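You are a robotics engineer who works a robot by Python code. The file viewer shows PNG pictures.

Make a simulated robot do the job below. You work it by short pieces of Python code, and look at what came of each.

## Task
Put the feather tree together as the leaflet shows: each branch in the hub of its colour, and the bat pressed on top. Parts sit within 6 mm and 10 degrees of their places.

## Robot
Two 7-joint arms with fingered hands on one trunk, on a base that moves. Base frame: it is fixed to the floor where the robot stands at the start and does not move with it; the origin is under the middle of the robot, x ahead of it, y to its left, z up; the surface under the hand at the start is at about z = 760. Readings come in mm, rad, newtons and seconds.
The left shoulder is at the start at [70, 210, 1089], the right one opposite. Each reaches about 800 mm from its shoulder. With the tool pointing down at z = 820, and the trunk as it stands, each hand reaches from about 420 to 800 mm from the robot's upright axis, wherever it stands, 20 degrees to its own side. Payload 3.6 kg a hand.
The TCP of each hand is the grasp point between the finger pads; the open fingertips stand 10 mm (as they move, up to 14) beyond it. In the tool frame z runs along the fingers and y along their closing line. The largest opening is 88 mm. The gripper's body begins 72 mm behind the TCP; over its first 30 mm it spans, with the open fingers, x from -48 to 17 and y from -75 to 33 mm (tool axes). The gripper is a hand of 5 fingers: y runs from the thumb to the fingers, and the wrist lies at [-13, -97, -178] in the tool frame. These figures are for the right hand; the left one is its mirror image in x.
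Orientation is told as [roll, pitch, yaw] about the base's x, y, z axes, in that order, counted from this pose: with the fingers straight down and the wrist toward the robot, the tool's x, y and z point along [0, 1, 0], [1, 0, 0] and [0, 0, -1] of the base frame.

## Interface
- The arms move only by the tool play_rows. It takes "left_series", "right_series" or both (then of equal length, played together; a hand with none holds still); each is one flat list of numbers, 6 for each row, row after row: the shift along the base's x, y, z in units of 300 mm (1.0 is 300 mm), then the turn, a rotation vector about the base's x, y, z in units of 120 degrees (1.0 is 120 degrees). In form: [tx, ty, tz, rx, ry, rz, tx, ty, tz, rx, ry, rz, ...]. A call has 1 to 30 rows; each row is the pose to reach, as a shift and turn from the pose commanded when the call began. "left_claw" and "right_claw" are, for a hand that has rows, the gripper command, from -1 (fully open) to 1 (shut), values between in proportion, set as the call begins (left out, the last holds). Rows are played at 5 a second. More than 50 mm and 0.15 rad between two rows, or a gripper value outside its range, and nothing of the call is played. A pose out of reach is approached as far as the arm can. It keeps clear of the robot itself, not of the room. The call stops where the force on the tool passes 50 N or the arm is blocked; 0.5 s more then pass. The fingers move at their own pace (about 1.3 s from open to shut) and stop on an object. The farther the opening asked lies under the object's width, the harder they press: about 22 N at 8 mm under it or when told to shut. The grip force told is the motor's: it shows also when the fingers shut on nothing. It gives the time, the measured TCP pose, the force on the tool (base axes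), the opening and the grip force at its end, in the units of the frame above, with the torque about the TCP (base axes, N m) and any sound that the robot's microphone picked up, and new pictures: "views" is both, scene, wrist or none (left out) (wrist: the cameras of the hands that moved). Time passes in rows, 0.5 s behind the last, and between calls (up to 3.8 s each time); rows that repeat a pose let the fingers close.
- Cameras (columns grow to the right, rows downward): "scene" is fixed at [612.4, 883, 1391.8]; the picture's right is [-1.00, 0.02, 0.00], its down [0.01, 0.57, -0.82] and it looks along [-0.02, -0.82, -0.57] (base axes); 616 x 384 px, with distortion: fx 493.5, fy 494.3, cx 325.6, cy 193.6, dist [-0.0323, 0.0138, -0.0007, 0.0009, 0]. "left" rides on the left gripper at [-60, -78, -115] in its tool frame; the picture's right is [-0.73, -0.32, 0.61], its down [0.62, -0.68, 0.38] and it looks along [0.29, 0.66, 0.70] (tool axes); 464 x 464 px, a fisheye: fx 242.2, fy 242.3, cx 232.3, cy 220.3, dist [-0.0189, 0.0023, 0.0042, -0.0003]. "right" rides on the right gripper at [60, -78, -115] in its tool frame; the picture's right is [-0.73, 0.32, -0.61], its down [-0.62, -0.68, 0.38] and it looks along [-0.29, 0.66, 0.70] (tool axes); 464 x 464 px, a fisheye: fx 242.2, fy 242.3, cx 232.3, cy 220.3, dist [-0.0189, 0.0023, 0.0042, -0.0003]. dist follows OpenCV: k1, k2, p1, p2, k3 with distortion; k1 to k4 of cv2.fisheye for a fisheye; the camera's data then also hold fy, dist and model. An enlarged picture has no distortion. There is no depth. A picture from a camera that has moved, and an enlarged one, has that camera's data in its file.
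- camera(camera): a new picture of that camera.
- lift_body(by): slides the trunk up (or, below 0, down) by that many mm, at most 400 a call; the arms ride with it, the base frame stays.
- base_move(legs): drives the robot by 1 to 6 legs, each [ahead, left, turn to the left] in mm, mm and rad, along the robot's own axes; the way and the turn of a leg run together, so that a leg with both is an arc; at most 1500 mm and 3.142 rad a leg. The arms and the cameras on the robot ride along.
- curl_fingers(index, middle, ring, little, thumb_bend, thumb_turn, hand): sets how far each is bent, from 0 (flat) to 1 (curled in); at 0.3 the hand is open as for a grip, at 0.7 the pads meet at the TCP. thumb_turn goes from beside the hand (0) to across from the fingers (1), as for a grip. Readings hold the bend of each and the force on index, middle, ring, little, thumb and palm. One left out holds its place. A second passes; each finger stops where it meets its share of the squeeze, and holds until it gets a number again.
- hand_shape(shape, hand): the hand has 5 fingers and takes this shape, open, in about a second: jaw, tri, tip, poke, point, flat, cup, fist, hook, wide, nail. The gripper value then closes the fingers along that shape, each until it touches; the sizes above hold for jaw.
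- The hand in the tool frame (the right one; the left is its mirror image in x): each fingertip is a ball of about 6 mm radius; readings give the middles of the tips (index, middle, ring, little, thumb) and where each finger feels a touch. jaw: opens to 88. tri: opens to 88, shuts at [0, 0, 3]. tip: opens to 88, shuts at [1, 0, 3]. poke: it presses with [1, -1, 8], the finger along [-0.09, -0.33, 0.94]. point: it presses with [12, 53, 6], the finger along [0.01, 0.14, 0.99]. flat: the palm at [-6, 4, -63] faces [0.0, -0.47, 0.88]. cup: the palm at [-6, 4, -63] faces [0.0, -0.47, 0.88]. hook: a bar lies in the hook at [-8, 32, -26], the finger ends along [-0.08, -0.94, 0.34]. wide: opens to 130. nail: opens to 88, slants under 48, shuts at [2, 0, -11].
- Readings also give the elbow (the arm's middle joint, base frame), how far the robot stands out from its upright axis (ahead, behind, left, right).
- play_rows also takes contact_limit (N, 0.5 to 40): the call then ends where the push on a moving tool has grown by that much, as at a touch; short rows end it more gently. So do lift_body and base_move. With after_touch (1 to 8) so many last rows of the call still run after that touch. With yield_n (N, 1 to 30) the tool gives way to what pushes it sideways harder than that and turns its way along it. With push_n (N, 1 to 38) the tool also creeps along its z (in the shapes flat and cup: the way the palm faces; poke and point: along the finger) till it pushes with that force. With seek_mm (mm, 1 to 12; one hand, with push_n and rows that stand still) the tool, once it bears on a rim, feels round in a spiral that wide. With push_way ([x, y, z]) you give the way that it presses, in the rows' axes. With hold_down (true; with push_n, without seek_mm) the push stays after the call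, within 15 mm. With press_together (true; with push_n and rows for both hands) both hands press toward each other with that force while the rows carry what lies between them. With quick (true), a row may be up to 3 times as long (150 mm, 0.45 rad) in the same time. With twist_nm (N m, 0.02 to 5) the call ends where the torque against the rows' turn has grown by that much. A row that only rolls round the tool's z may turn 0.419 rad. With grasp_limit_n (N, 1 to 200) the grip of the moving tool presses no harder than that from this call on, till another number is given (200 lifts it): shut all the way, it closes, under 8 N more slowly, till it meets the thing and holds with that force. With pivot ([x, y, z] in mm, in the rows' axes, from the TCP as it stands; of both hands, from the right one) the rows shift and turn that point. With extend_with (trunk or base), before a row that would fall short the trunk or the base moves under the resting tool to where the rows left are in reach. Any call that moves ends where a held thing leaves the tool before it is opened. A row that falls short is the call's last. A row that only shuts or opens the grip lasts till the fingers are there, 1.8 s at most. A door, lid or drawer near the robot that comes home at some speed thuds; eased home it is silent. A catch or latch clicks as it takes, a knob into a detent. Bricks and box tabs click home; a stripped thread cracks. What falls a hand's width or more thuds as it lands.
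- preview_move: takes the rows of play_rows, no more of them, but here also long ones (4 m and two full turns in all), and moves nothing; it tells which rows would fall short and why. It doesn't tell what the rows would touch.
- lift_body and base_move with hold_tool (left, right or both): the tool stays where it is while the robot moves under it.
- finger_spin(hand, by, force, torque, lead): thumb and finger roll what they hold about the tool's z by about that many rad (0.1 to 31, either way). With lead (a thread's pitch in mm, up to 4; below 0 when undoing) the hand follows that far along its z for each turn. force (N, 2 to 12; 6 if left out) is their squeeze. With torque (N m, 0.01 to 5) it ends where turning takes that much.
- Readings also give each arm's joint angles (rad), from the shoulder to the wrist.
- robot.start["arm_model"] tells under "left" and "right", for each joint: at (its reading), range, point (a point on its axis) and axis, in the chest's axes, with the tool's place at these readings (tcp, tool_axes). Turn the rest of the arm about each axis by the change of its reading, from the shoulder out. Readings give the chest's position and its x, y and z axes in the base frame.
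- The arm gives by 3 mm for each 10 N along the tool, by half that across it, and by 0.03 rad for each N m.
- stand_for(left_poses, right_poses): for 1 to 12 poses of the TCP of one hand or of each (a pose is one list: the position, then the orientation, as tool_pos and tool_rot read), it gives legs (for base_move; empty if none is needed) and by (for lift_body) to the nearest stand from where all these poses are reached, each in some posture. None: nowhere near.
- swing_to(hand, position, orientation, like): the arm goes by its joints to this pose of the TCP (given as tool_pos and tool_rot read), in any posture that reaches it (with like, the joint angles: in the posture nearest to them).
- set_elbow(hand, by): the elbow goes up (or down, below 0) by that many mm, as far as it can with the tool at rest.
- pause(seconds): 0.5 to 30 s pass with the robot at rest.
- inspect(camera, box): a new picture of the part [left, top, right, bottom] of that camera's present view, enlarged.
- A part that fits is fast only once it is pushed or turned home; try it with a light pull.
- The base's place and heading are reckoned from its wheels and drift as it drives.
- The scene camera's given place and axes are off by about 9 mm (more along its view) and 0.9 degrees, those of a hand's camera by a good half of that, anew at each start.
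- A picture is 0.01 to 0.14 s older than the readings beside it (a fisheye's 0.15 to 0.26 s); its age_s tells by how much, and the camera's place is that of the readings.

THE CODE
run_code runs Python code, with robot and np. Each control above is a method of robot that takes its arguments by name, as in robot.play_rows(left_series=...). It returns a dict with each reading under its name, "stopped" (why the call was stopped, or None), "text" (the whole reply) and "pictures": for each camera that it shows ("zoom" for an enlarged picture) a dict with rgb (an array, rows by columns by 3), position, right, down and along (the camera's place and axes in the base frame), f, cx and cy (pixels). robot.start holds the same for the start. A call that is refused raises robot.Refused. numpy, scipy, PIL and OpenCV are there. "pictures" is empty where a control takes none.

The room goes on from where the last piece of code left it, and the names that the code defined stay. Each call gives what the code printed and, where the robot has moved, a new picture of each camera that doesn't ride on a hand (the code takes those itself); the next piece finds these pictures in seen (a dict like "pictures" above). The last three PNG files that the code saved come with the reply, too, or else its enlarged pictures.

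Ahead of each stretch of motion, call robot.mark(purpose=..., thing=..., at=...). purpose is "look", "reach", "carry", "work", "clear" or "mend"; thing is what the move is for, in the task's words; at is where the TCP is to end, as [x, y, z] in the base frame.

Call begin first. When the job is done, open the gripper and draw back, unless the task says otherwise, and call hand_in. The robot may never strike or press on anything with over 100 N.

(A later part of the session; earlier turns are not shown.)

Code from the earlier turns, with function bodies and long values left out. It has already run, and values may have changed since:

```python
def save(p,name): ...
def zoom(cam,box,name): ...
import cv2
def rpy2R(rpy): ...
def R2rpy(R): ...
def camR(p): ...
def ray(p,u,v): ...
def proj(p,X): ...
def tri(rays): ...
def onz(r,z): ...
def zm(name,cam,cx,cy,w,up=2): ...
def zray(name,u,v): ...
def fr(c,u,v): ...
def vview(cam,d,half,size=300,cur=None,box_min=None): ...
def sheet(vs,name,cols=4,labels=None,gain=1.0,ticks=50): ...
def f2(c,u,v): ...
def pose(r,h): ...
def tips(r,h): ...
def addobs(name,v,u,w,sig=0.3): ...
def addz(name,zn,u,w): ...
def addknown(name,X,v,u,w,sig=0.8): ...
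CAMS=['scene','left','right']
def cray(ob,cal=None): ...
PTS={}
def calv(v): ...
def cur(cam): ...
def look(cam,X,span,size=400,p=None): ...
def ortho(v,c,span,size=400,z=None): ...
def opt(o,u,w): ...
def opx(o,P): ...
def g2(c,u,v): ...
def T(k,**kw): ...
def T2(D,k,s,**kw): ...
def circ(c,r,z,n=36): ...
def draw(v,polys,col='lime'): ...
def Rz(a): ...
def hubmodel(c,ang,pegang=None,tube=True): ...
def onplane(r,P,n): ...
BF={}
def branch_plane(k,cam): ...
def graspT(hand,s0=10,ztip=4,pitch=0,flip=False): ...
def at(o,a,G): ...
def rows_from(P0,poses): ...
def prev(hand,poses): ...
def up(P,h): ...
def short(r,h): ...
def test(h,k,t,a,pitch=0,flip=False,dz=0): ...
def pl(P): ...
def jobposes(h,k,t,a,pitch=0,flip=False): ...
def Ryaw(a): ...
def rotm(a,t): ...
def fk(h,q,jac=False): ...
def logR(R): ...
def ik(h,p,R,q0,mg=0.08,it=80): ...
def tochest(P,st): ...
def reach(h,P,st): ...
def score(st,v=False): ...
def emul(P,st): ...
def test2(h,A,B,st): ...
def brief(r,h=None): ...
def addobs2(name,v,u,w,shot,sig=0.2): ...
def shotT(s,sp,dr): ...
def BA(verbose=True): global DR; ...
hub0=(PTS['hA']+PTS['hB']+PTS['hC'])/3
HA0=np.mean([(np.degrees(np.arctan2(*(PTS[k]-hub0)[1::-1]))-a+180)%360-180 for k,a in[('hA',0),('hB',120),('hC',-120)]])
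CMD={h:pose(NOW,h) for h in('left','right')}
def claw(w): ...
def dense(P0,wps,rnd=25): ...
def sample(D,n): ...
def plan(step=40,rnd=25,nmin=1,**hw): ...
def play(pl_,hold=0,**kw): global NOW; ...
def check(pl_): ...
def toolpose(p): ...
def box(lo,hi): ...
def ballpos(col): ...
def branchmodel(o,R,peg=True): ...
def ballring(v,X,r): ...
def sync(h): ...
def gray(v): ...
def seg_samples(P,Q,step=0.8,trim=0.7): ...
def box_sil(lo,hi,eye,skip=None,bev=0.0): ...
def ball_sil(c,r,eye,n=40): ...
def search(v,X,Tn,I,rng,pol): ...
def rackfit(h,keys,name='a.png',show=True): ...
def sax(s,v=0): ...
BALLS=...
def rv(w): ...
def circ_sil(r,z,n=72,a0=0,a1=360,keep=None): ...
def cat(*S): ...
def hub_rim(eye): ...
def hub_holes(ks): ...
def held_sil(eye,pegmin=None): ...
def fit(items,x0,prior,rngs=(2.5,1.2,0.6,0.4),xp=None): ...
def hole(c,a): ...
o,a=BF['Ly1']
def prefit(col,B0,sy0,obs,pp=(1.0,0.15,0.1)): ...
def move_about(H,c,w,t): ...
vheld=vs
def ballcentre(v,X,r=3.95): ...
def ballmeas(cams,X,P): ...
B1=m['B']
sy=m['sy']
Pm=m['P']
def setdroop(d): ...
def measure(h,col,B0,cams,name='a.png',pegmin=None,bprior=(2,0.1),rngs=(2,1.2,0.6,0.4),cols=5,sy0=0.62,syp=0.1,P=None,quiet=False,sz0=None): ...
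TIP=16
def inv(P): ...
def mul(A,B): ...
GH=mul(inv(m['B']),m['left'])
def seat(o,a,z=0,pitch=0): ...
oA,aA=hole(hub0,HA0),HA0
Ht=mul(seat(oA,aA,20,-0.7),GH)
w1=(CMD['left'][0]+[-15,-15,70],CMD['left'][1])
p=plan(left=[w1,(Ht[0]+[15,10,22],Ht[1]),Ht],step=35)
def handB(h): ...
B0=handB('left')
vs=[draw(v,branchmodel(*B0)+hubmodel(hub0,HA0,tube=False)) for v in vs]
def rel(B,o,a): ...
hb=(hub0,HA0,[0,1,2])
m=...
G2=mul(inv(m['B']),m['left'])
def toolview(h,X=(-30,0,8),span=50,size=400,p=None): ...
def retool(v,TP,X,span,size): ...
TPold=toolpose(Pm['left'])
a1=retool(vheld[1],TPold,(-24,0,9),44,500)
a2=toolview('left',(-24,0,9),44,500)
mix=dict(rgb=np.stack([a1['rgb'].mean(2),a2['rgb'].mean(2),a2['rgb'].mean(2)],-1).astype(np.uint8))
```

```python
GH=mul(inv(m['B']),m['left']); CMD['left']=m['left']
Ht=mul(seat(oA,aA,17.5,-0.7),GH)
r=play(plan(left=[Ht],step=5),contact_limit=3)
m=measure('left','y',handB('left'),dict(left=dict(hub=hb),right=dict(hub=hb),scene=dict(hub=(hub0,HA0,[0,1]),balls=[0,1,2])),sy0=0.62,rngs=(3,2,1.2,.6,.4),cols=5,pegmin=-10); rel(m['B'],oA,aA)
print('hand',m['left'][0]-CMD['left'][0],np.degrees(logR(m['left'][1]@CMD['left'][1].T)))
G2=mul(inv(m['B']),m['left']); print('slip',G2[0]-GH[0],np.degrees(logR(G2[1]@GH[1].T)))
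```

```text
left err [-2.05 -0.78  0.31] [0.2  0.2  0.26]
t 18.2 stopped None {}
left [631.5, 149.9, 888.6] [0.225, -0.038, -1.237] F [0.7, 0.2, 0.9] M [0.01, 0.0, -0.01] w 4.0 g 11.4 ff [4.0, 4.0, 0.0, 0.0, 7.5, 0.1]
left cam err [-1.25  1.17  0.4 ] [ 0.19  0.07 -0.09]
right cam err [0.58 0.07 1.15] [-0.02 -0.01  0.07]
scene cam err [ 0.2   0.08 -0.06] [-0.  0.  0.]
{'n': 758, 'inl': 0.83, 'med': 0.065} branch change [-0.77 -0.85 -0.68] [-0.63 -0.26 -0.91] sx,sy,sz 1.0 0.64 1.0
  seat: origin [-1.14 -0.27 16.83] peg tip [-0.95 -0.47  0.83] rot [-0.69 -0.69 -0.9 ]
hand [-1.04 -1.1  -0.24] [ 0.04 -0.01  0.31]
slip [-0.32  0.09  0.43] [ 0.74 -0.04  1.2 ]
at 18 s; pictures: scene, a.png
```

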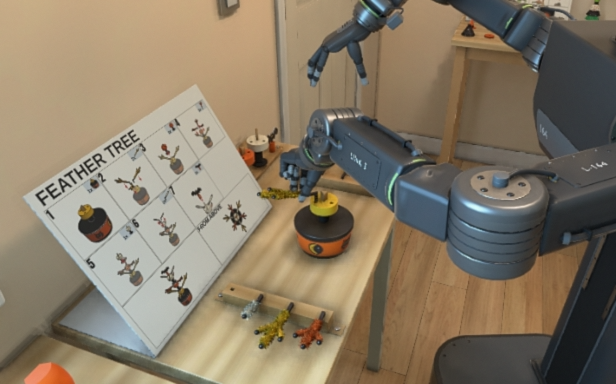

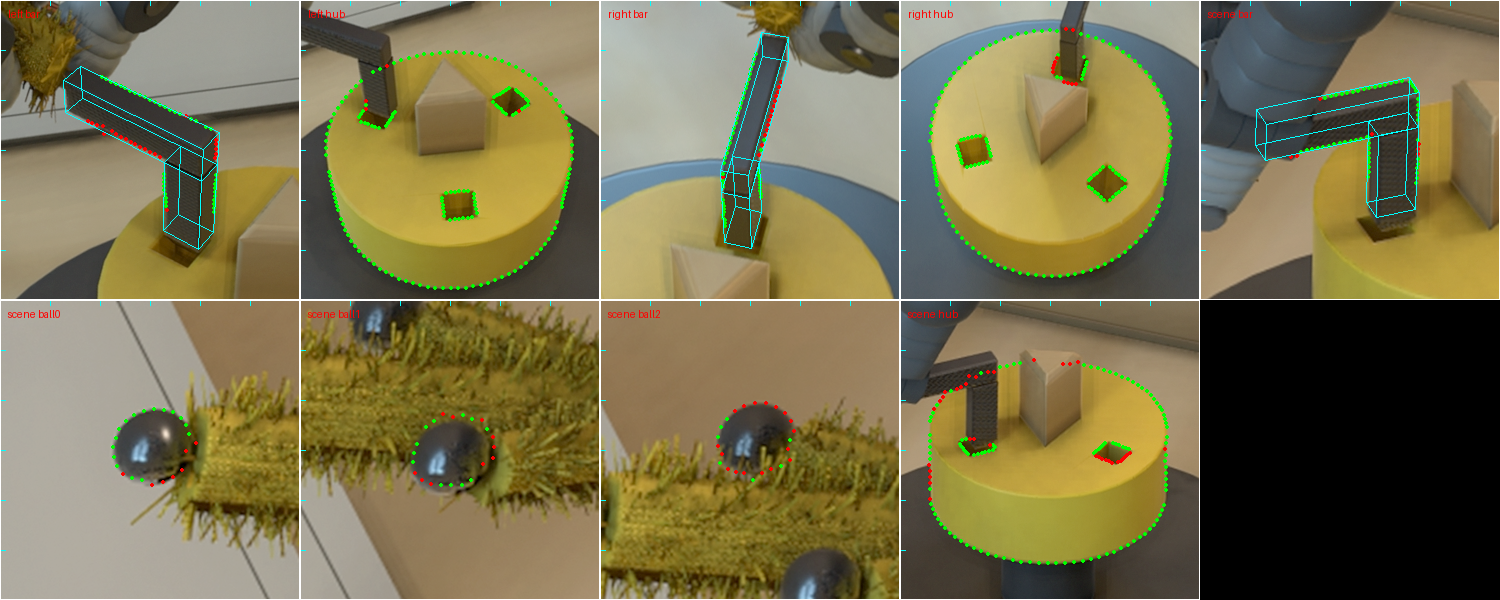

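```python
AXP=0.1
def measure(h,col,B0,cams,name='a.png',pegmin=None,bprior=(2,0.1),rngs=(2,1.2,0.6,0.4),cols=5,sy0=0.62,syp=0.1,P=None,quiet=False,mode='obj',axp=1e-4):
    names=list(cams); P=P or {c:cur(c) for c in names}; items=[];vs=[];lb=[]
    piv={c:(toolpose(P[c])[0] if c!='scene' else np.array(B0[0])) for c in names}
    def ctf(x,c):
        i=9+6*names.index(c); Q=rv(x[i+3:i+6]); return Q,piv[c]-Q@piv[c]+x[i:i+3]
    def btf(x): Q=rv(x[3:6]); g=B0[0]+B0[1]@[15,0,3]; return Q@B0[1],g+Q@(B0[0]-g)+x[:3]
    g0=sax(10.5); ty=CMD[h][1][:,1]
    def stf(x):
        R,t=btf(x); n=np.array([0,1.,0]) if mode=='obj' else R.T@ty; n=n*np.sign(n[1])+[x[7],0,x[8]]; n/=np.linalg.norm(n)
        S=np.eye(3)+(sy0+x[6]-1)*np.outer(n,n); return R@S,t+R@(g0-S@g0)
    def comp(a,b): return a[0]@b[0],a[0]@b[1]+a[1]
    R_,t_=stf(np.zeros(9))
    for c,s in cams.items():
        def add(X,span,tf,sils,label):
            try: v=look(c,X,span,300,P[c])
            except Exception as e: print(c,label,e); return
            vs.append(v); lb.append(c+' '+label)
            for sil,pol in sils: items.append((v,tf,sil,pol))
        tfb=lambda x,c=c:comp(ctf(x,c),stf(x))
        if s.get('bar',True): add(t_+R_@[6,0,-3],42,tfb,[(lambda e:held_sil(e,pegmin),1)],'bar')
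        for i in s.get('balls',[]): b=BALLS[col][i]; add(t_+R_@b,30,tfb,[(lambda e,b=b:ball_sil(b,3.95,e,24),1)],'ball%d'%i)
        for k in s.get('rack',[]):
            o,a=BF[k]; R=Rz(a); tf=lambda x,c=c,o=o,R=R:comp(ctf(x,c),(R,o))
            add(o+R@[8,0,3],40,tf,[(lambda eye:box_sil([-3,-3,0.2],[20,3,6.2],eye,skip=lambda X:(X[:,0]>17)|((X[:,2]<1)&(X[:,0]<14)),bev=0.12),1)],k)
            if k in PTS and s.get('rballs',False): b=R.T@(PTS[k]-o); add(PTS[k],24,tf,[(lambda e,b=b:ball_sil(b,4,e,24),1)],k)
        if 'hub' in s:
            o,a,ks=s['hub']; tf=lambda x,c=c,o=o,a=a:comp(ctf(x,c),(Rz(a),o))
            add(o-[0,0,6],66,tf,[(hub_rim,0)]+([(lambda e,ks=ks:hub_holes(ks),1)] if ks else []),'hub')
    prior=np.array([bprior[0]]*3+[bprior[1]]*3+[syp,axp,axp]+sum([[1.2]*3+[.002]*3 if c!='scene' else [0.2]*3+[.0002]*3 for c in names],[]))
    x,info=fit(items,np.zeros(len(prior)),prior,rngs)
    Rb,tb=btf(x); out=dict(B=(tb,Rb),info=info,views=vs,x=x,sy=sy0+x[6],P=P); Rs,ts=stf(x); out['S']=(ts,Rs)
    for v,l in zip(vs,lb):
        c=l.split()[0]; Q,t=ctf(x,c)
        if l.endswith('bar'): v['lines']=draw(v,[q@Q.T+t for q in branchmodel(ts,Rs)],'cyan')['lines']
    for c in names:
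        Q,t=ctf(x,c); i=9+6*names.index(c); out['ctf',c]=(Q,t)
        if not quiet: print(c,'cam err',x[i:i+3],np.degrees(x[i+3:i+6]))
        if c!='scene': TP=toolpose(P[c]); out[c]=(Q.T@(TP[0]-t),Q.T@TP[1])
    if name: sheet(vs,name,cols=min(cols,len(vs)),labels=lb,gain=1.4)
    print(info,'branch change',x[:3],np.degrees(x[3:6]),'sy',round(sy0+x[6],3),'axis',np.degrees(x[7:9]),'tool y in branch',np.degrees((Rb.T@ty*np.sign((Rb.T@ty)[1]))[[0,2]]))
    return out
cams=dict(left=dict(hub=hb),right=dict(hub=hb),scene=dict(hub=(hub0,HA0,[0,1]),balls=[0,1,2]))
Bm=m['B'];Pm=m['P']
for mode,axp,nm in[('obj',1e-4,None),('tool',1e-4,'b.png'),('obj',0.2,'c.png')]:
    m2=measure('left','y',Bm,cams,P=Pm,mode=mode,axp=axp,name=nm,quiet=True,pegmin=-10,sy0=0.61,rngs=(3,2,1.2,.8,.6,.4)); rel(m2['B'],oA,aA)
```

```text
{'n': 759, 'inl': 0.84, 'med': 0.062} branch change [-0.03  0.04  0.03] [-0.12 -0.06 -0.04] sy 0.637 axis [-0.  0.] tool y in branch [ 3.69 -1.66]
  seat: origin [-1.15 -0.22 16.85] peg tip [-0.96 -0.45  0.85] rot [-0.82 -0.7  -0.94]
{'n': 757, 'inl': 0.81, 'med': 0.073} branch change [ 0.06 -0.54  0.09] [-3.7  -1.16  0.34] sy 0.594 axis [-0.  0.] tool y in branch [4.12 2.08]
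  seat: origin [-1.33 -1.09 17.02] peg tip [-1.25 -2.36  1.07] rot [-4.55 -0.31 -0.54]
{'n': 760, 'inl': 0.85, 'med': 0.058} branch change [0.06 0.09 0.14] [-1.58 -0.56 -0.34] sy 0.613 axis [-0.96  4.26] tool y in branch [ 3.42 -0.11]
  seat: origin [-1.06 -0.21 16.99] peg tip [-0.9  -0.88  1.01] rot [-2.37 -0.58 -1.23]
at 18 s; pictures: b.png, c.png
```

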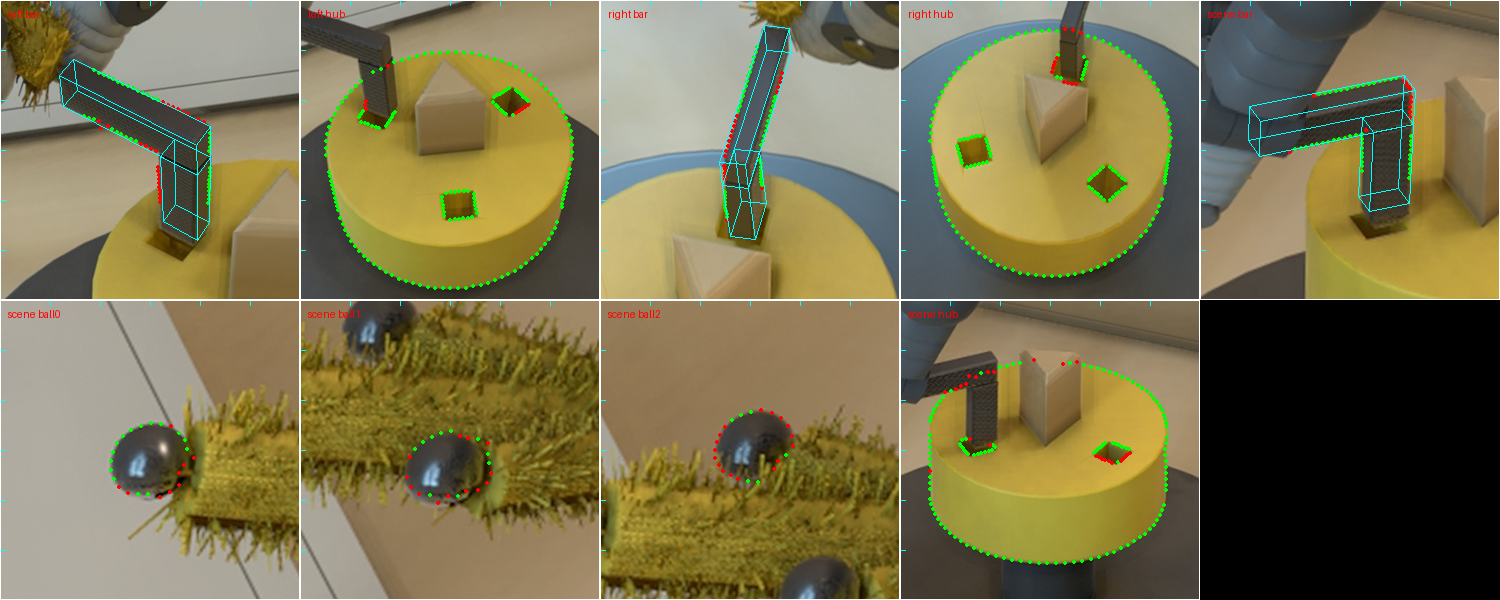

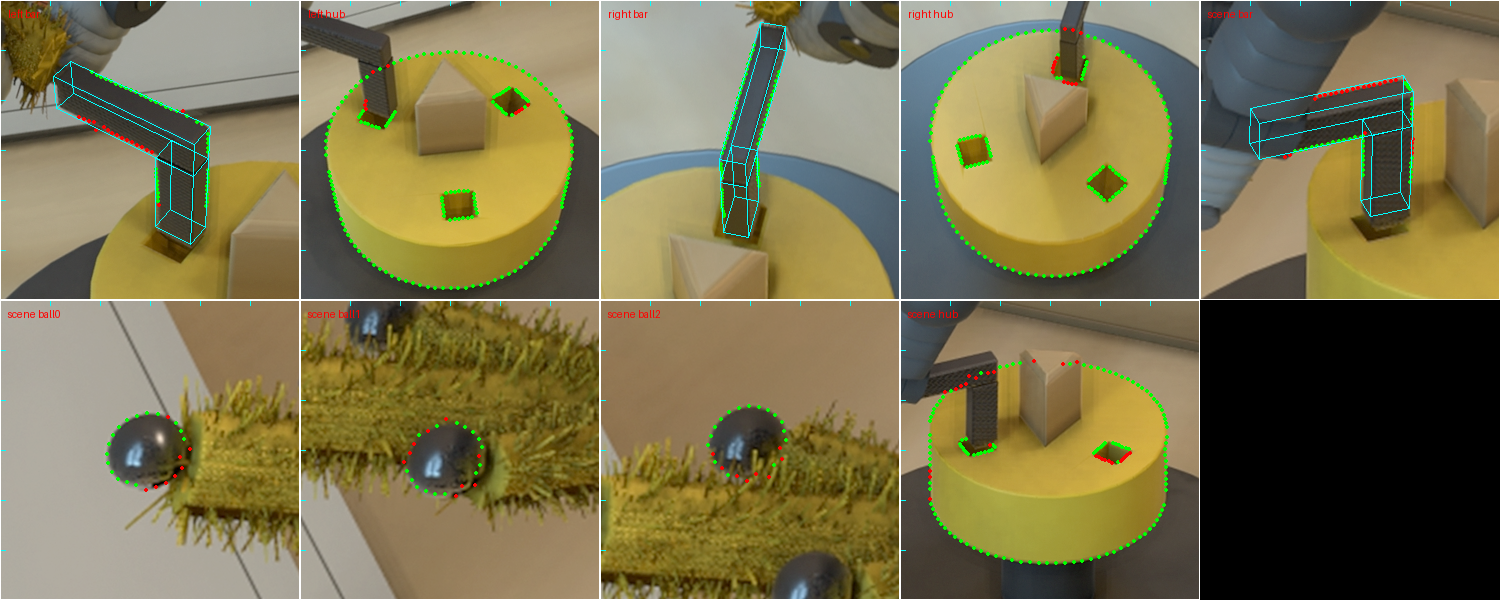

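```python
m=measure('left','y',Bm,cams,P=Pm,name=None,quiet=True,pegmin=-10,sy0=0.61); 
GH=mul(inv(m['B']),m['left']); CMD['left']=m['left']
def ins(o,a,zs,pitch=-0.7): return [mul(seat(o,a,z,pitch),GH) for z in zs]
r=play({'left':ins(oA,aA,[16.8,15,13,10,6,2,0])},contact_limit=3)
Bq=handB('left'); rel(Bq,oA,aA)
vs=[look(c,oA+[0,0,5],60,500) for c in CAMS]; sheet(vs,'a.png',cols=3,gain=1.4)
```

```text
{'n': 758, 'inl': 0.83, 'med': 0.063} branch change [-0.03  0.04  0.03] [-0.08 -0.04 -0.03] sy 0.639 axis [-0.  0.] tool y in branch [ 3.7  -1.71]
left err [-1.34  1.3   9.2 ] [0.42 0.07 0.17]
t 20.0 stopped stopped in row 6 (left hand): the force on the tool changed by as much as was asked; the commanded pose now lies on the row's line, as far along as the tool got {}
left [631.9, 151.9, 880.4] [0.228, -0.021, -1.217] F [1.3, 0.2, 0.6] M [-0.01, 0.03, -0.02] w 1.4 g 11.4 ff [3.7, 4.5, 0.0, 0.1, 8.1, 0.1]
  seat: origin [-0.8   1.68  9.15] peg tip [-0.58  1.8  -6.85] rot [ 0.42 -0.8   0.17]
at 20 s; pictures: scene, a.png
```

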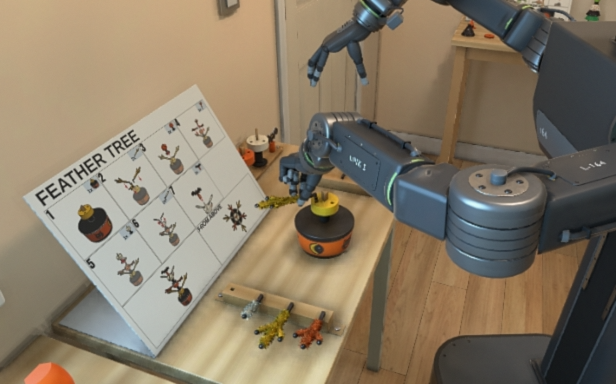

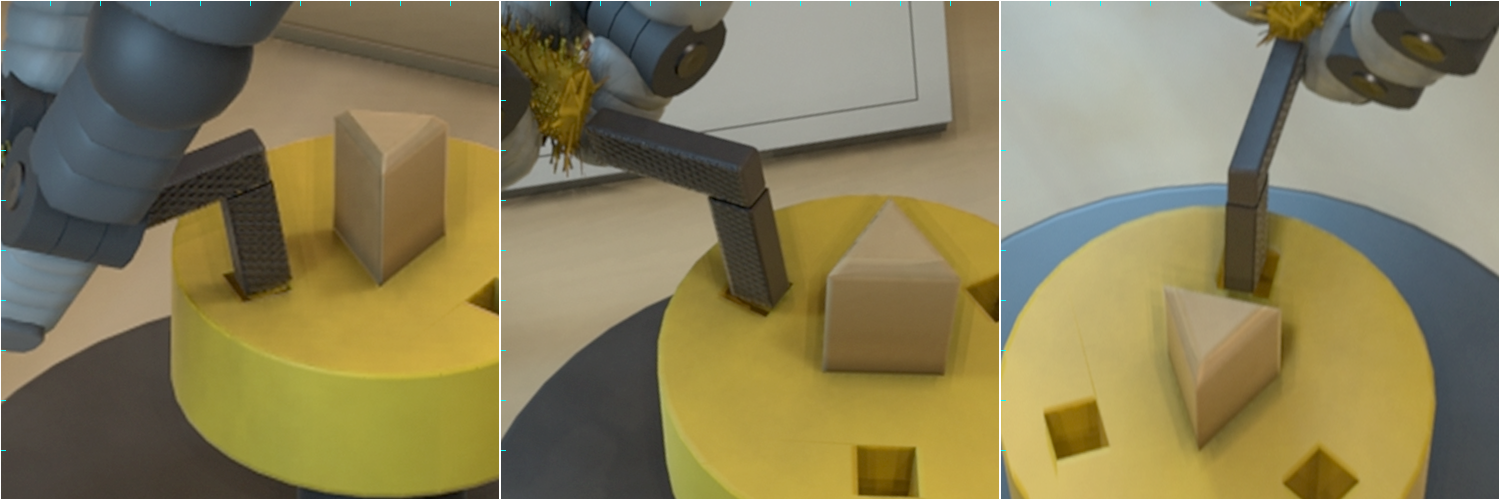

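```python
print(r['left_fingertips'],r['left_touch'])
Rq=Rz(aA)@rv(np.radians([0,13,0])); B0=(oA+[0,0,-1.5]+Rq@[0,0,16],Rq)
v=look('scene',B0[0]+B0[1]@[60,0,15],150,700); v['marks']=[(proj(v,B0[0]+B0[1]@(b*[1,.55,1]))[0],'red') for b in BALLS['y']]
sheet([v,toolview('left',(-10,0,5),70,700)],'b.png',cols=2,gain=1.4); vsc=v
m=measure('left','y',B0,dict(left=dict(hub=(hub0,HA0,[1,2])),right=dict(hub=(hub0,HA0,[1,2])),scene=dict(hub=(hub0,HA0,[1]))),pegmin=-11,sy0=0.58,rngs=(3,2,1.2,.8,.6,.4),cols=6); rel(m['B'],oA,aA)
print('hand in branch',mul(inv(m['B']),m['left'])[0])
```

```text
[[-7.4, 5.0, 2.4], [7.9, 6.0, 4.1], [22.1, -4.1, -55.5], [31.1, -3.9, -58.9], [0.7, -6.2, 2.1]] [[-6.9, 4.0, -1.8], [8.8, 3.2, 1.5], None, None, [0.9, -4.0, 0.1]]
left cam err [-2.64  0.73  0.77] [0.02 0.06 0.04]
right cam err [-0.27 -0.34  1.05] [-0.    0.04  0.05]
scene cam err [-0.83  0.03  0.14] [-0.  0.  0.]
{'n': 628, 'inl': 0.89, 'med': 0.046} branch change [-1.57 -0.12  2.12] [ 0.68 -2.09 -0.99] sy 0.608 axis [ 0. -0.] tool y in branch [ 2.41 -0.57]
  seat: origin [ 2.11  0.78 15.63] peg tip [-0.9   0.78 -0.09] rot [-0.1  10.81 -1.01]
hand in branch [30.27 -0.83  5.18]
at 20 s; pictures: b.png, a.png
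```

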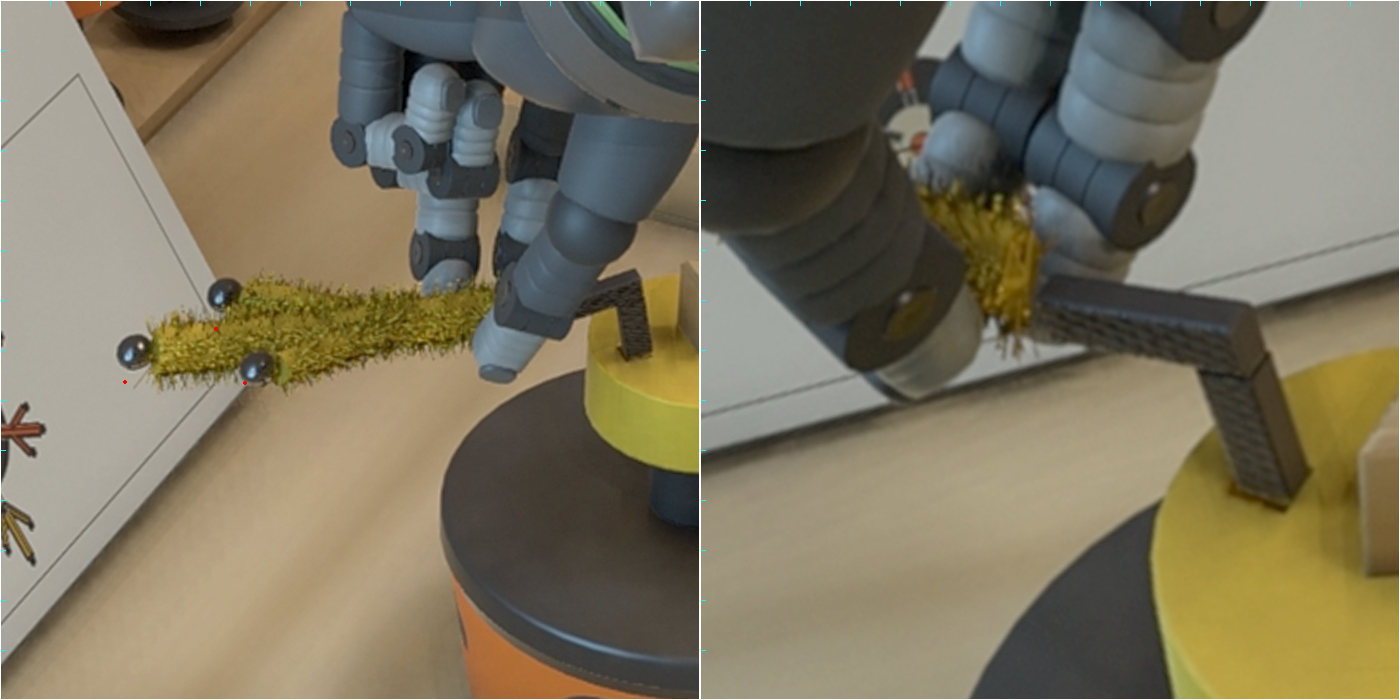

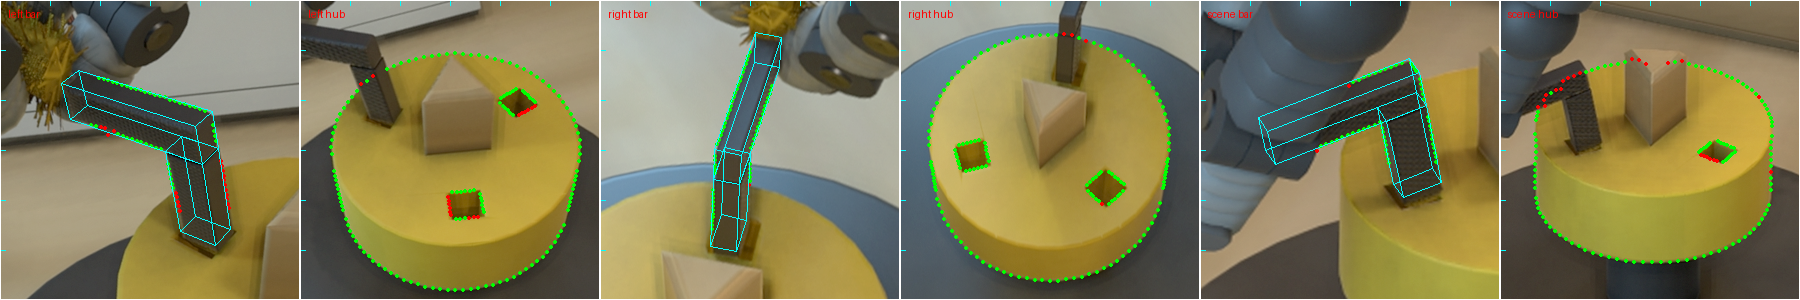

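```python
def seat_tip(o,a,z,pitch=0,du=0,dv=0,roll=0):
    """branch pose with its peg tip z above the hub top"""
    R=Rz(a)@rv(np.radians([roll,pitch,0])); return (np.array(o)+Rz(a)@[du,dv,z]+R@[0,0,TIP],R)
def hubfit(c0,a0,ks=(0,1,2)):
    """pot place from the fixed camera (height known)"""
    v=look('scene',c0-[0,0,6],70,500)
    tf=lambda x:(Rz(a0+np.degrees(x[2])),c0+[x[0],x[1],0])
    x,info=fit([(v,tf,hub_rim,0),(v,tf,lambda e:hub_holes(ks),1)],np.zeros(3),np.array([3,3,.03]),(3,2,1.2,.6,.4)); return c0+[x[0],x[1],0],a0+np.degrees(x[2]),info,v
robot.mark(purpose='mend',thing='yellow branch',at=[float(x) for x in m['left'][0]])
GH=mul(inv(m['B']),m['left']); CMD['left']=m['left']
Ht=mul(seat_tip(oA,aA,0.8,-1.5,0.4,0),GH)
r=play(plan(left=[Ht],step=28,nmin=3)); print(r['left_fingertips'],r['left_touch'])
cams=dict(left=dict(hub=(hub0,HA0,[1,2])),right=dict(hub=(hub0,HA0,[1,2])),scene=dict(hub=(hub0,HA0,[1])))
m=measure('left','y',handB('left'),cams,pegmin=-11,sy0=0.6,rngs=(3,2,1.2,.8,.6,.4),cols=6); rel(m['B'],oA,aA)
print('hand',m['left'][0]-CMD['left'][0],np.degrees(logR(m['left'][1]@CMD['left'][1].T)))
G2=mul(inv(m['B']),m['left']); print('slip',G2[0]-GH[0],np.degrees(logR(G2[1]@GH[1].T)))
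sheet([look(c,oA+[0,0,5],36,500) for c in CAMS],'b.png',cols=3,gain=1.6)
```

```text
left err [-2.74 -0.67  1.36] [-0.32  0.03 -0.1 ]
t 21.5 stopped None {}
left [629.3, 149.9, 888.5] [0.442, -0.015, -1.208] F [0.2, 0.6, -0.4] M [0.0, 0.0, 0.03] w 2.7 g 11.3 ff [4.5, 4.2, 0.0, 0.0, 8.7, 0.0]
[[-7.4, 5.0, 2.4], [8.7, 4.8, 3.8], [22.1, -4.1, -55.5], [31.1, -3.9, -58.9], [0.7, -6.2, 2.1]] [[-6.4, 2.6, -1.0], [9.3, 3.5, 1.9], None, None, [1.1, -5.3, 0.0]]
left cam err [-2.45 -0.38 -0.13] [ 0.06 -0.01 -0.01]
right cam err [-0.48 -0.24  1.28] [-0.04  0.01  0.09]
scene cam err [-0.81  0.02  0.13] [-0.  0.  0.]
{'n': 620, 'inl': 0.91, 'med': 0.048} branch change [-1.28 -0.74  1.26] [-0.53 -0.91  0.04] sy 0.606 axis [ 0. -0.] tool y in branch [2.69 0.18]
  seat: origin [-1.45 -0.23 17.89] peg tip [-0.86 -0.47  1.9 ] rot [-0.85 -2.13  0.06]
hand [-0.88 -0.6   1.45] [-0.32 -0.1  -0.17]
slip [ 0.46 -0.08 -0.01] [ 0.51  0.67 -0.23]
at 21 s; pictures: scene, a.png, b.png
```

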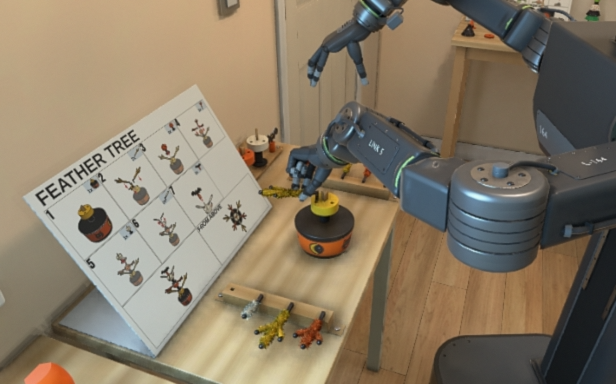

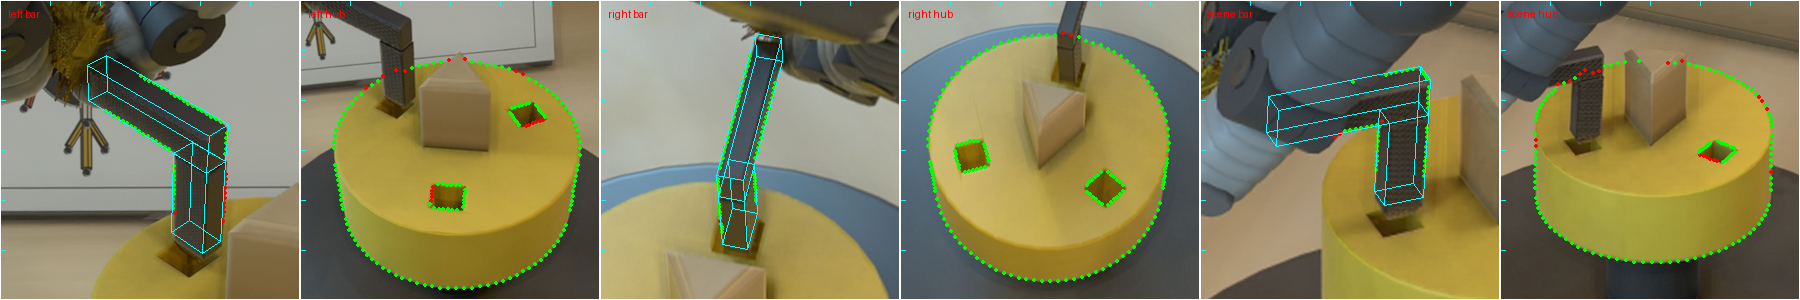

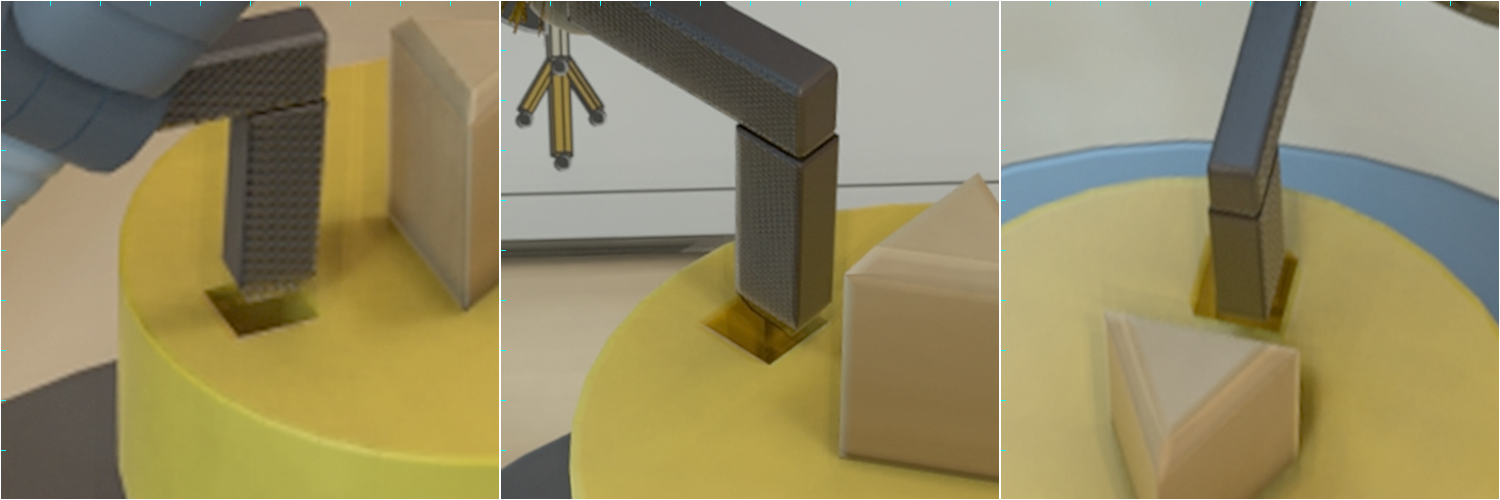

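```python
def tipoff(B,o,a): return Rz(-a)@(B[0]+B[1]@[0,0,-TIP]-o)
def shift(h,a,steps,**kw):
    H=CMD[h]; return play({h:[(H[0]+Rz(a)@np.array(s,float),H[1]) for s in steps]},**kw)
def remeasure(h,col,o,a,cams,**kw):
    global m,GH
    kw.setdefault('pegmin',-11); kw.setdefault('sy0',m['sy']); kw.setdefault('rngs',(3,2,1.2,.8,.6,.4)); kw.setdefault('cols',6); B0=kw.pop('B0',None) or handB(h)
    m=measure(h,col,B0,cams,**kw); rel(m['B'],o,a)
    print('hand',Rz(-a)@(m[h][0]-CMD[h][0]),np.degrees(logR(m[h][1]@CMD[h][1].T)))
    G2=mul(inv(m['B']),m[h]); print('slip',G2[0]-GH[0],np.degrees(logR(G2[1]@GH[1].T)),'hand in branch',G2[0]); GH=G2; CMD[h]=m[h]
GH=mul(inv(m['B']),m['left']); CMD['left']=m['left']
t=tipoff(m['B'],oA,aA)
r=shift('left',aA,[[0.45-t[0],-t[1],-1.2]]*2)
remeasure('left','y',oA,aA,cams)
sheet([look(c,oA+[0,0,5],36,500) for c in CAMS],'b.png',cols=3,gain=1.6)
```

```text
left err [-2.37  0.37  0.52] [0.14 0.24 0.13]
t 22.2 stopped None {}
left [629.8, 151.3, 887.9] [0.441, -0.012, -1.207] F [-0.1, 0.5, -0.6] M [0.0, -0.03, -0.03] w 2.2 g 11.2 ff [4.5, 4.2, 0.0, 0.1, 8.2, 0.1]
left cam err [-3.05  0.49  1.25] [-0.03  0.04  0.04]
right cam err [-0.58 -0.36  1.19] [-0.01  0.05  0.04]
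scene cam err [-0.83  0.02  0.14] [-0.  0. -0.]
{'n': 617, 'inl': 0.89, 'med': 0.05} branch change [ 0.22 -0.41 -0.82] [-0.8  -0.3   2.01] sy 0.608 axis [-0.  0.] tool y in branch [4.88 0.62]
  seat: origin [-0.1  -0.8  15.89] peg tip [ 0.49 -1.26 -0.09] rot [-1.67 -2.1   2.08]
hand [ 0.36 -0.34 -0.67] [ 0.13  0.03 -0.09]
slip [ 0.29 -0.48  0.12] [ 0.9  -0.04 -2.14] hand in branch [31.02 -1.39  5.29]
at 22 s; pictures: scene, a.png, b.png
```

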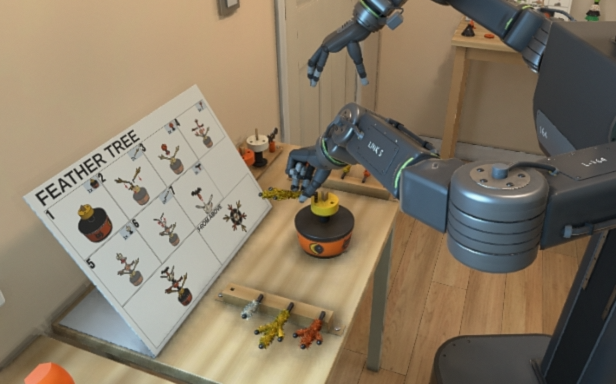

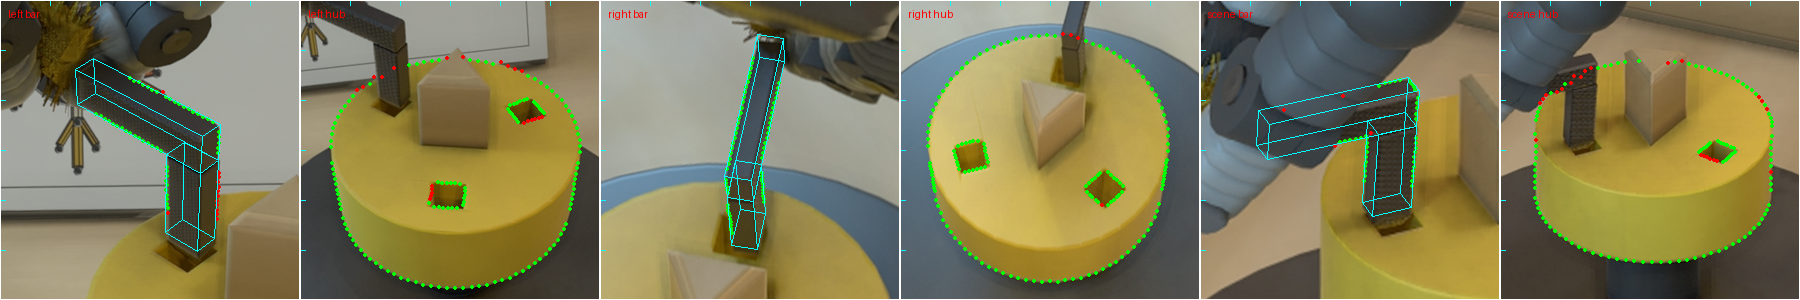

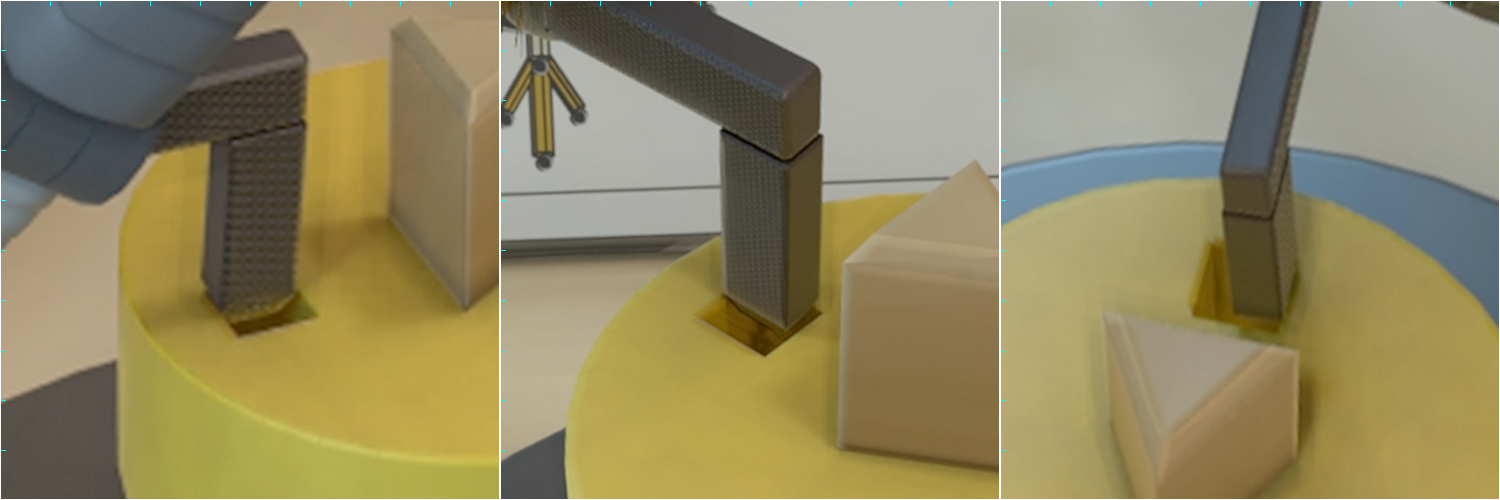

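```python
r=shift('left',aA,[[-0.1,1.15,0],[-0.1,1.15,-1],[-0.1,1.15,-3.2]],contact_limit=2.5)
remeasure('left','y',oA,aA,cams,pegmin=-9)
sheet([look(c,oA+[0,0,5],36,500) for c in CAMS],'b.png',cols=3,gain=1.6)
```

```text
left err [-1.59  1.63  2.09] [-0.07  0.11  0.22]
t 23.3 stopped None {}
left [630.5, 153.4, 885.6] [0.442, -0.014, -1.207] F [-0.3, 0.4, -0.3] M [0.03, 0.0, -0.03] w 2.1 g 11.1 ff [4.4, 4.0, 0.0, 0.0, 8.2, 0.0]
left cam err [-2.56 -0.69  0.14] [ 0.07 -0.   -0.01]
right cam err [-0.44 -0.31  1.19] [-0.03  0.04  0.08]
scene cam err [-0.85  0.01  0.1 ] [-0.  0.  0.]
{'n': 604, 'inl': 0.87, 'med': 0.053} branch change [ 0.27 -0.01  0.62] [-0.44  0.95  1.09] sy 0.618 axis [-0.  0.] tool y in branch [6.08 0.79]
  seat: origin [-0.   -0.06 13.59] peg tip [ 0.31 -0.51 -2.41] rot [-1.65 -1.07  3.18]
hand [0.41 0.28 0.44] [-0.13  0.08  0.14]
slip [0.11 0.09 0.11] [-0.13 -0.89 -0.97] hand in branch [31.13 -1.3   5.4 ]
at 23 s; pictures: scene, a.png, b.png
```

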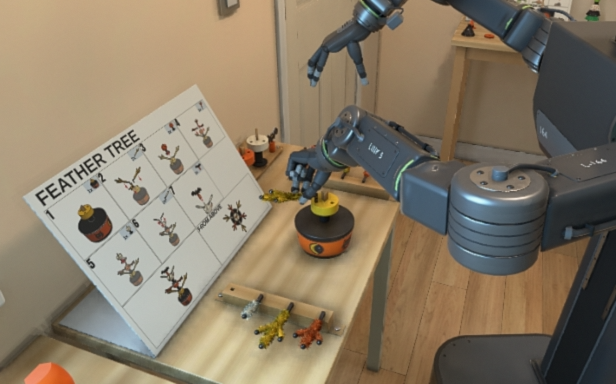

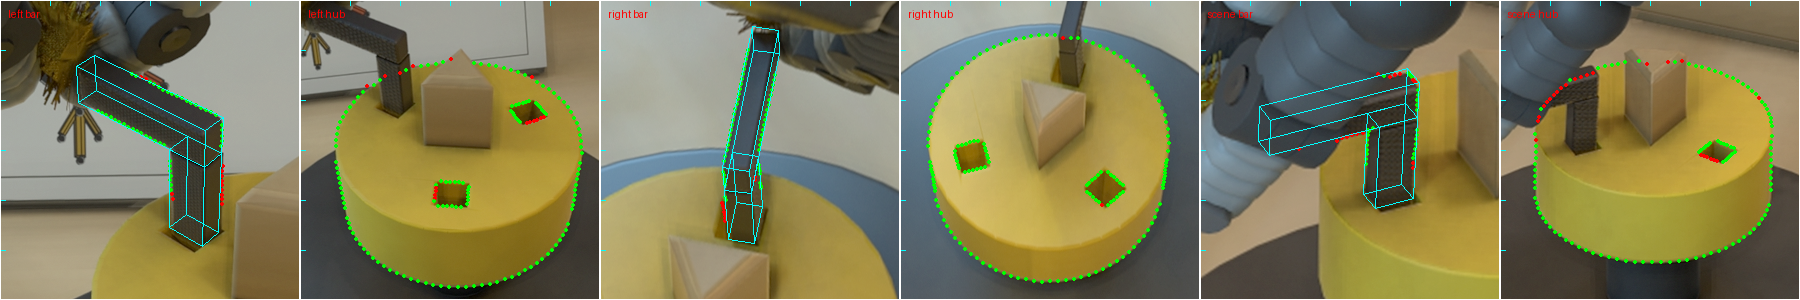

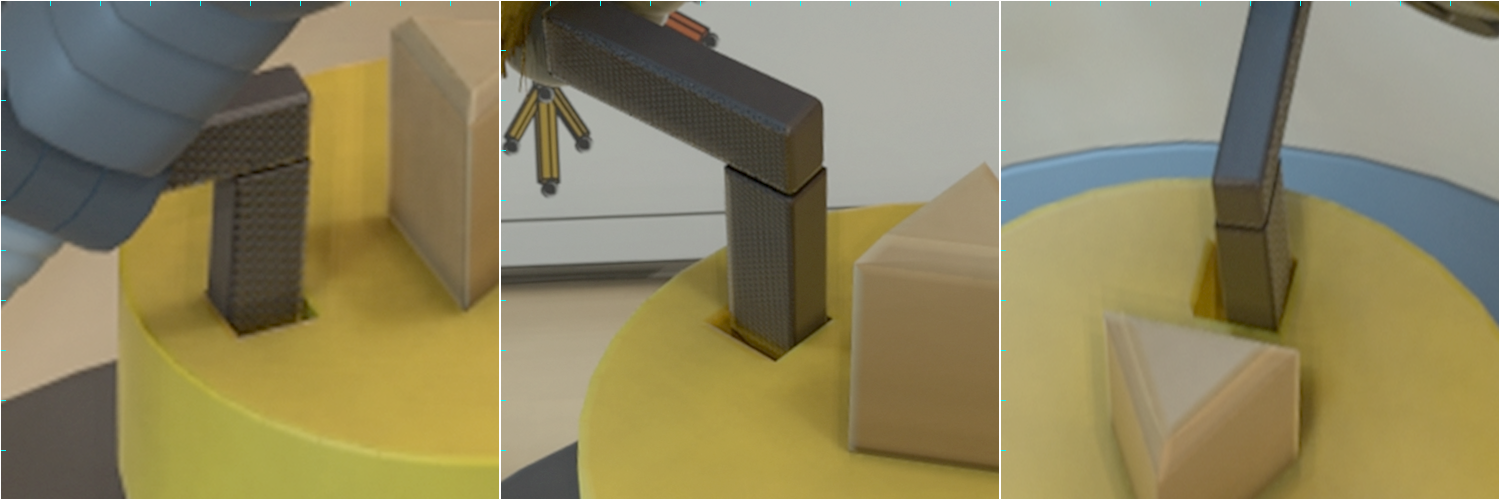

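```python
robot.mark(purpose='carry',thing='yellow branch',at=[float(x) for x in mul(seat(oA,aA),GH)[0]])
rows=[mul(seat_tip(oA,aA,z,pt,0.1,-0.1),GH) for z,pt in[(-3,-1.5),(-5,-1.8),(-8,-1.8),(-12,-1.5),(-15.5,-1.2)]]
r=play({'left':rows},contact_limit=2.5)
remeasure('left','y',oA,aA,cams,pegmin=0,B0=mul(rows[-1],inv(GH)))
sheet([look(c,oA+[0,0,5],50,500) for c in CAMS],'b.png',cols=3,gain=1.6)
```

```text
left err [-0.37 -0.12 -0.22] [-0.09  0.4   0.21]
t 24.9 stopped None {}
left [632.5, 150.2, 870.7] [0.435, 0.015, -1.26] F [0.5, 0.5, 0.5] M [0.02, 0.02, -0.05] w 2.3 g 10.5 ff [4.1, 4.1, 0.1, 0.0, 8.0, 0.1]
left cam err [-2.03 -0.54  0.45] [-0.01  0.03  0.04]
right cam err [-0.39 -0.26  0.98] [-0.04  0.07  0.06]
scene cam err [-0.81  0.02  0.14] [-0.  0. -0.]
{'n': 540, 'inl': 0.84, 'med': 0.053} branch change [0.36 0.02 0.35] [0.78 1.12 0.54] sy 0.638 axis [-0.  0.] tool y in branch [ 6.44 -0.39]
  seat: origin [ 0.06 -0.3   1.03] peg tip [  0.2    0.02 -14.97] rot [ 1.17 -0.49  0.53]
hand [ 0.13 -0.02 -0.62] [0.07 0.21 0.06]
slip [-0.26 -0.   -0.73] [-1.02 -0.55 -0.46] hand in branch [30.87 -1.3   4.67]
at 25 s; pictures: scene, a.png, b.png
```

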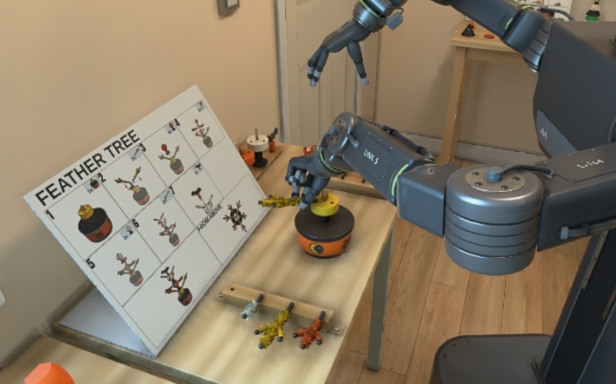

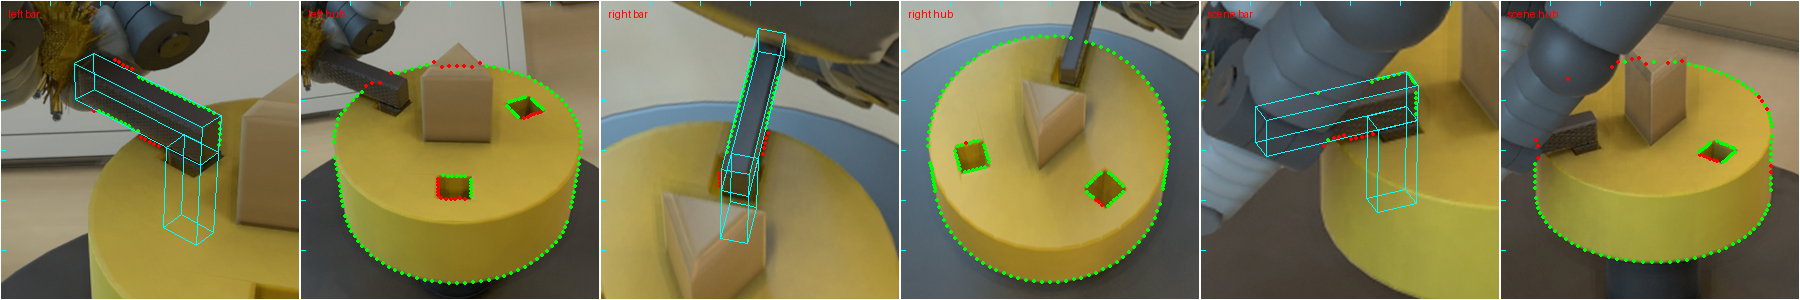

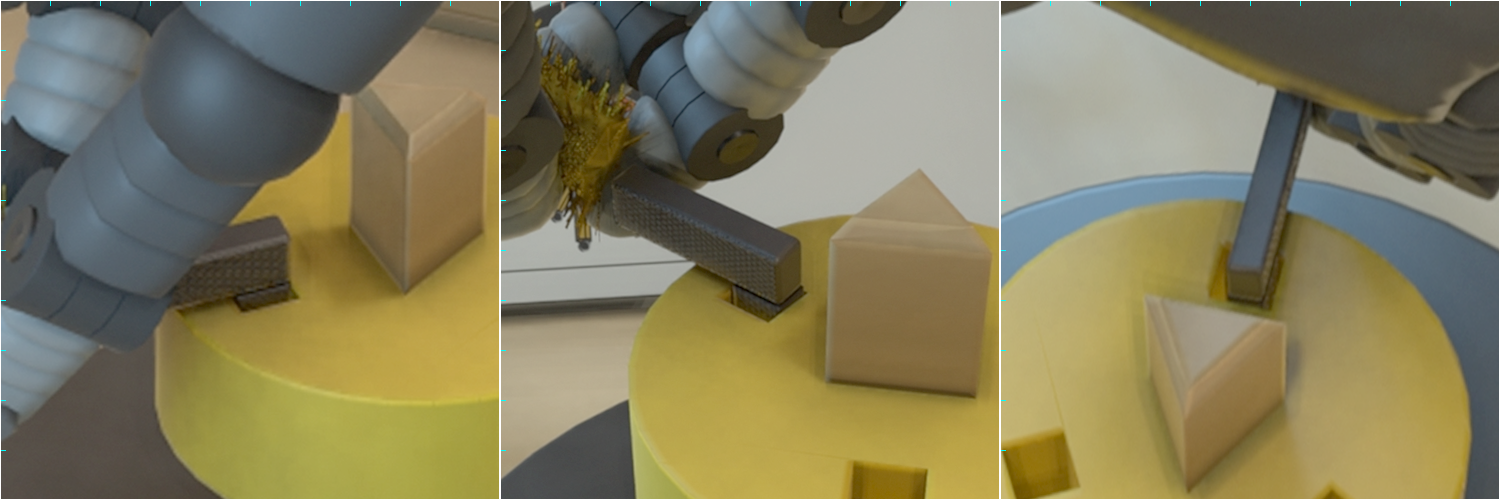

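```python
rows=[mul(seat_tip(oA,aA,z,pt,0.2,0),GH) for z,pt in[(-16.3,-2),(-17,-2)]]
r=play({'left':rows},contact_limit=2.5)
robot.mark(purpose='clear',thing='yellow branch',at=[float(x) for x in CMD['left'][0]+[0,0,40]])
H=CMD['left']; z=H[1][:,2]
r=play({'left':[H,H,(H[0]+[0,0,8],H[1]),(H[0]+[0,0,24],H[1]),(H[0]+[0,4,42],H[1])]},left_claw=claw(32))
vs=[look(c,oA+Rz(aA)@[8,0,4],50,450) for c in CAMS]+[look(c,oA+Rz(aA)@[50,0,10],170,450) for c in CAMS]
vs=[draw(v,branchmodel(oA+[-0.9,0,0],Rz(aA),False)) if i%3==0 else v for i,v in enumerate(vs)]
sheet(vs,'b.png',cols=3,gain=1.5)
```

```text
left err [-0.23 -0.53  1.4 ] [-0.12 -0.07  0.17]
t 25.7 stopped None {}
left [632.2, 149.7, 870.5] [0.468, -0.003, -1.269] F [1.7, -0.3, 1.4] M [-0.05, 0.0, 0.0] w 1.5 g 7.3 ff [2.5, 3.6, 0.0, 0.1, 6.0, 0.0]
left err [-1.83 -1.53  0.6 ] [-0.12 -0.07  0.17]
t 28.3 stopped None {}
left [630.6, 152.7, 911.7] [0.468, -0.003, -1.269] F [-0.3, -0.6, 0.2] M [-0.02, 0.04, 0.03] w 31.8 g 0.0 ff [0.1, 0.0, 0.0, 0.1, 0.0, 0.1]
at 28 s; pictures: scene, b.png
```

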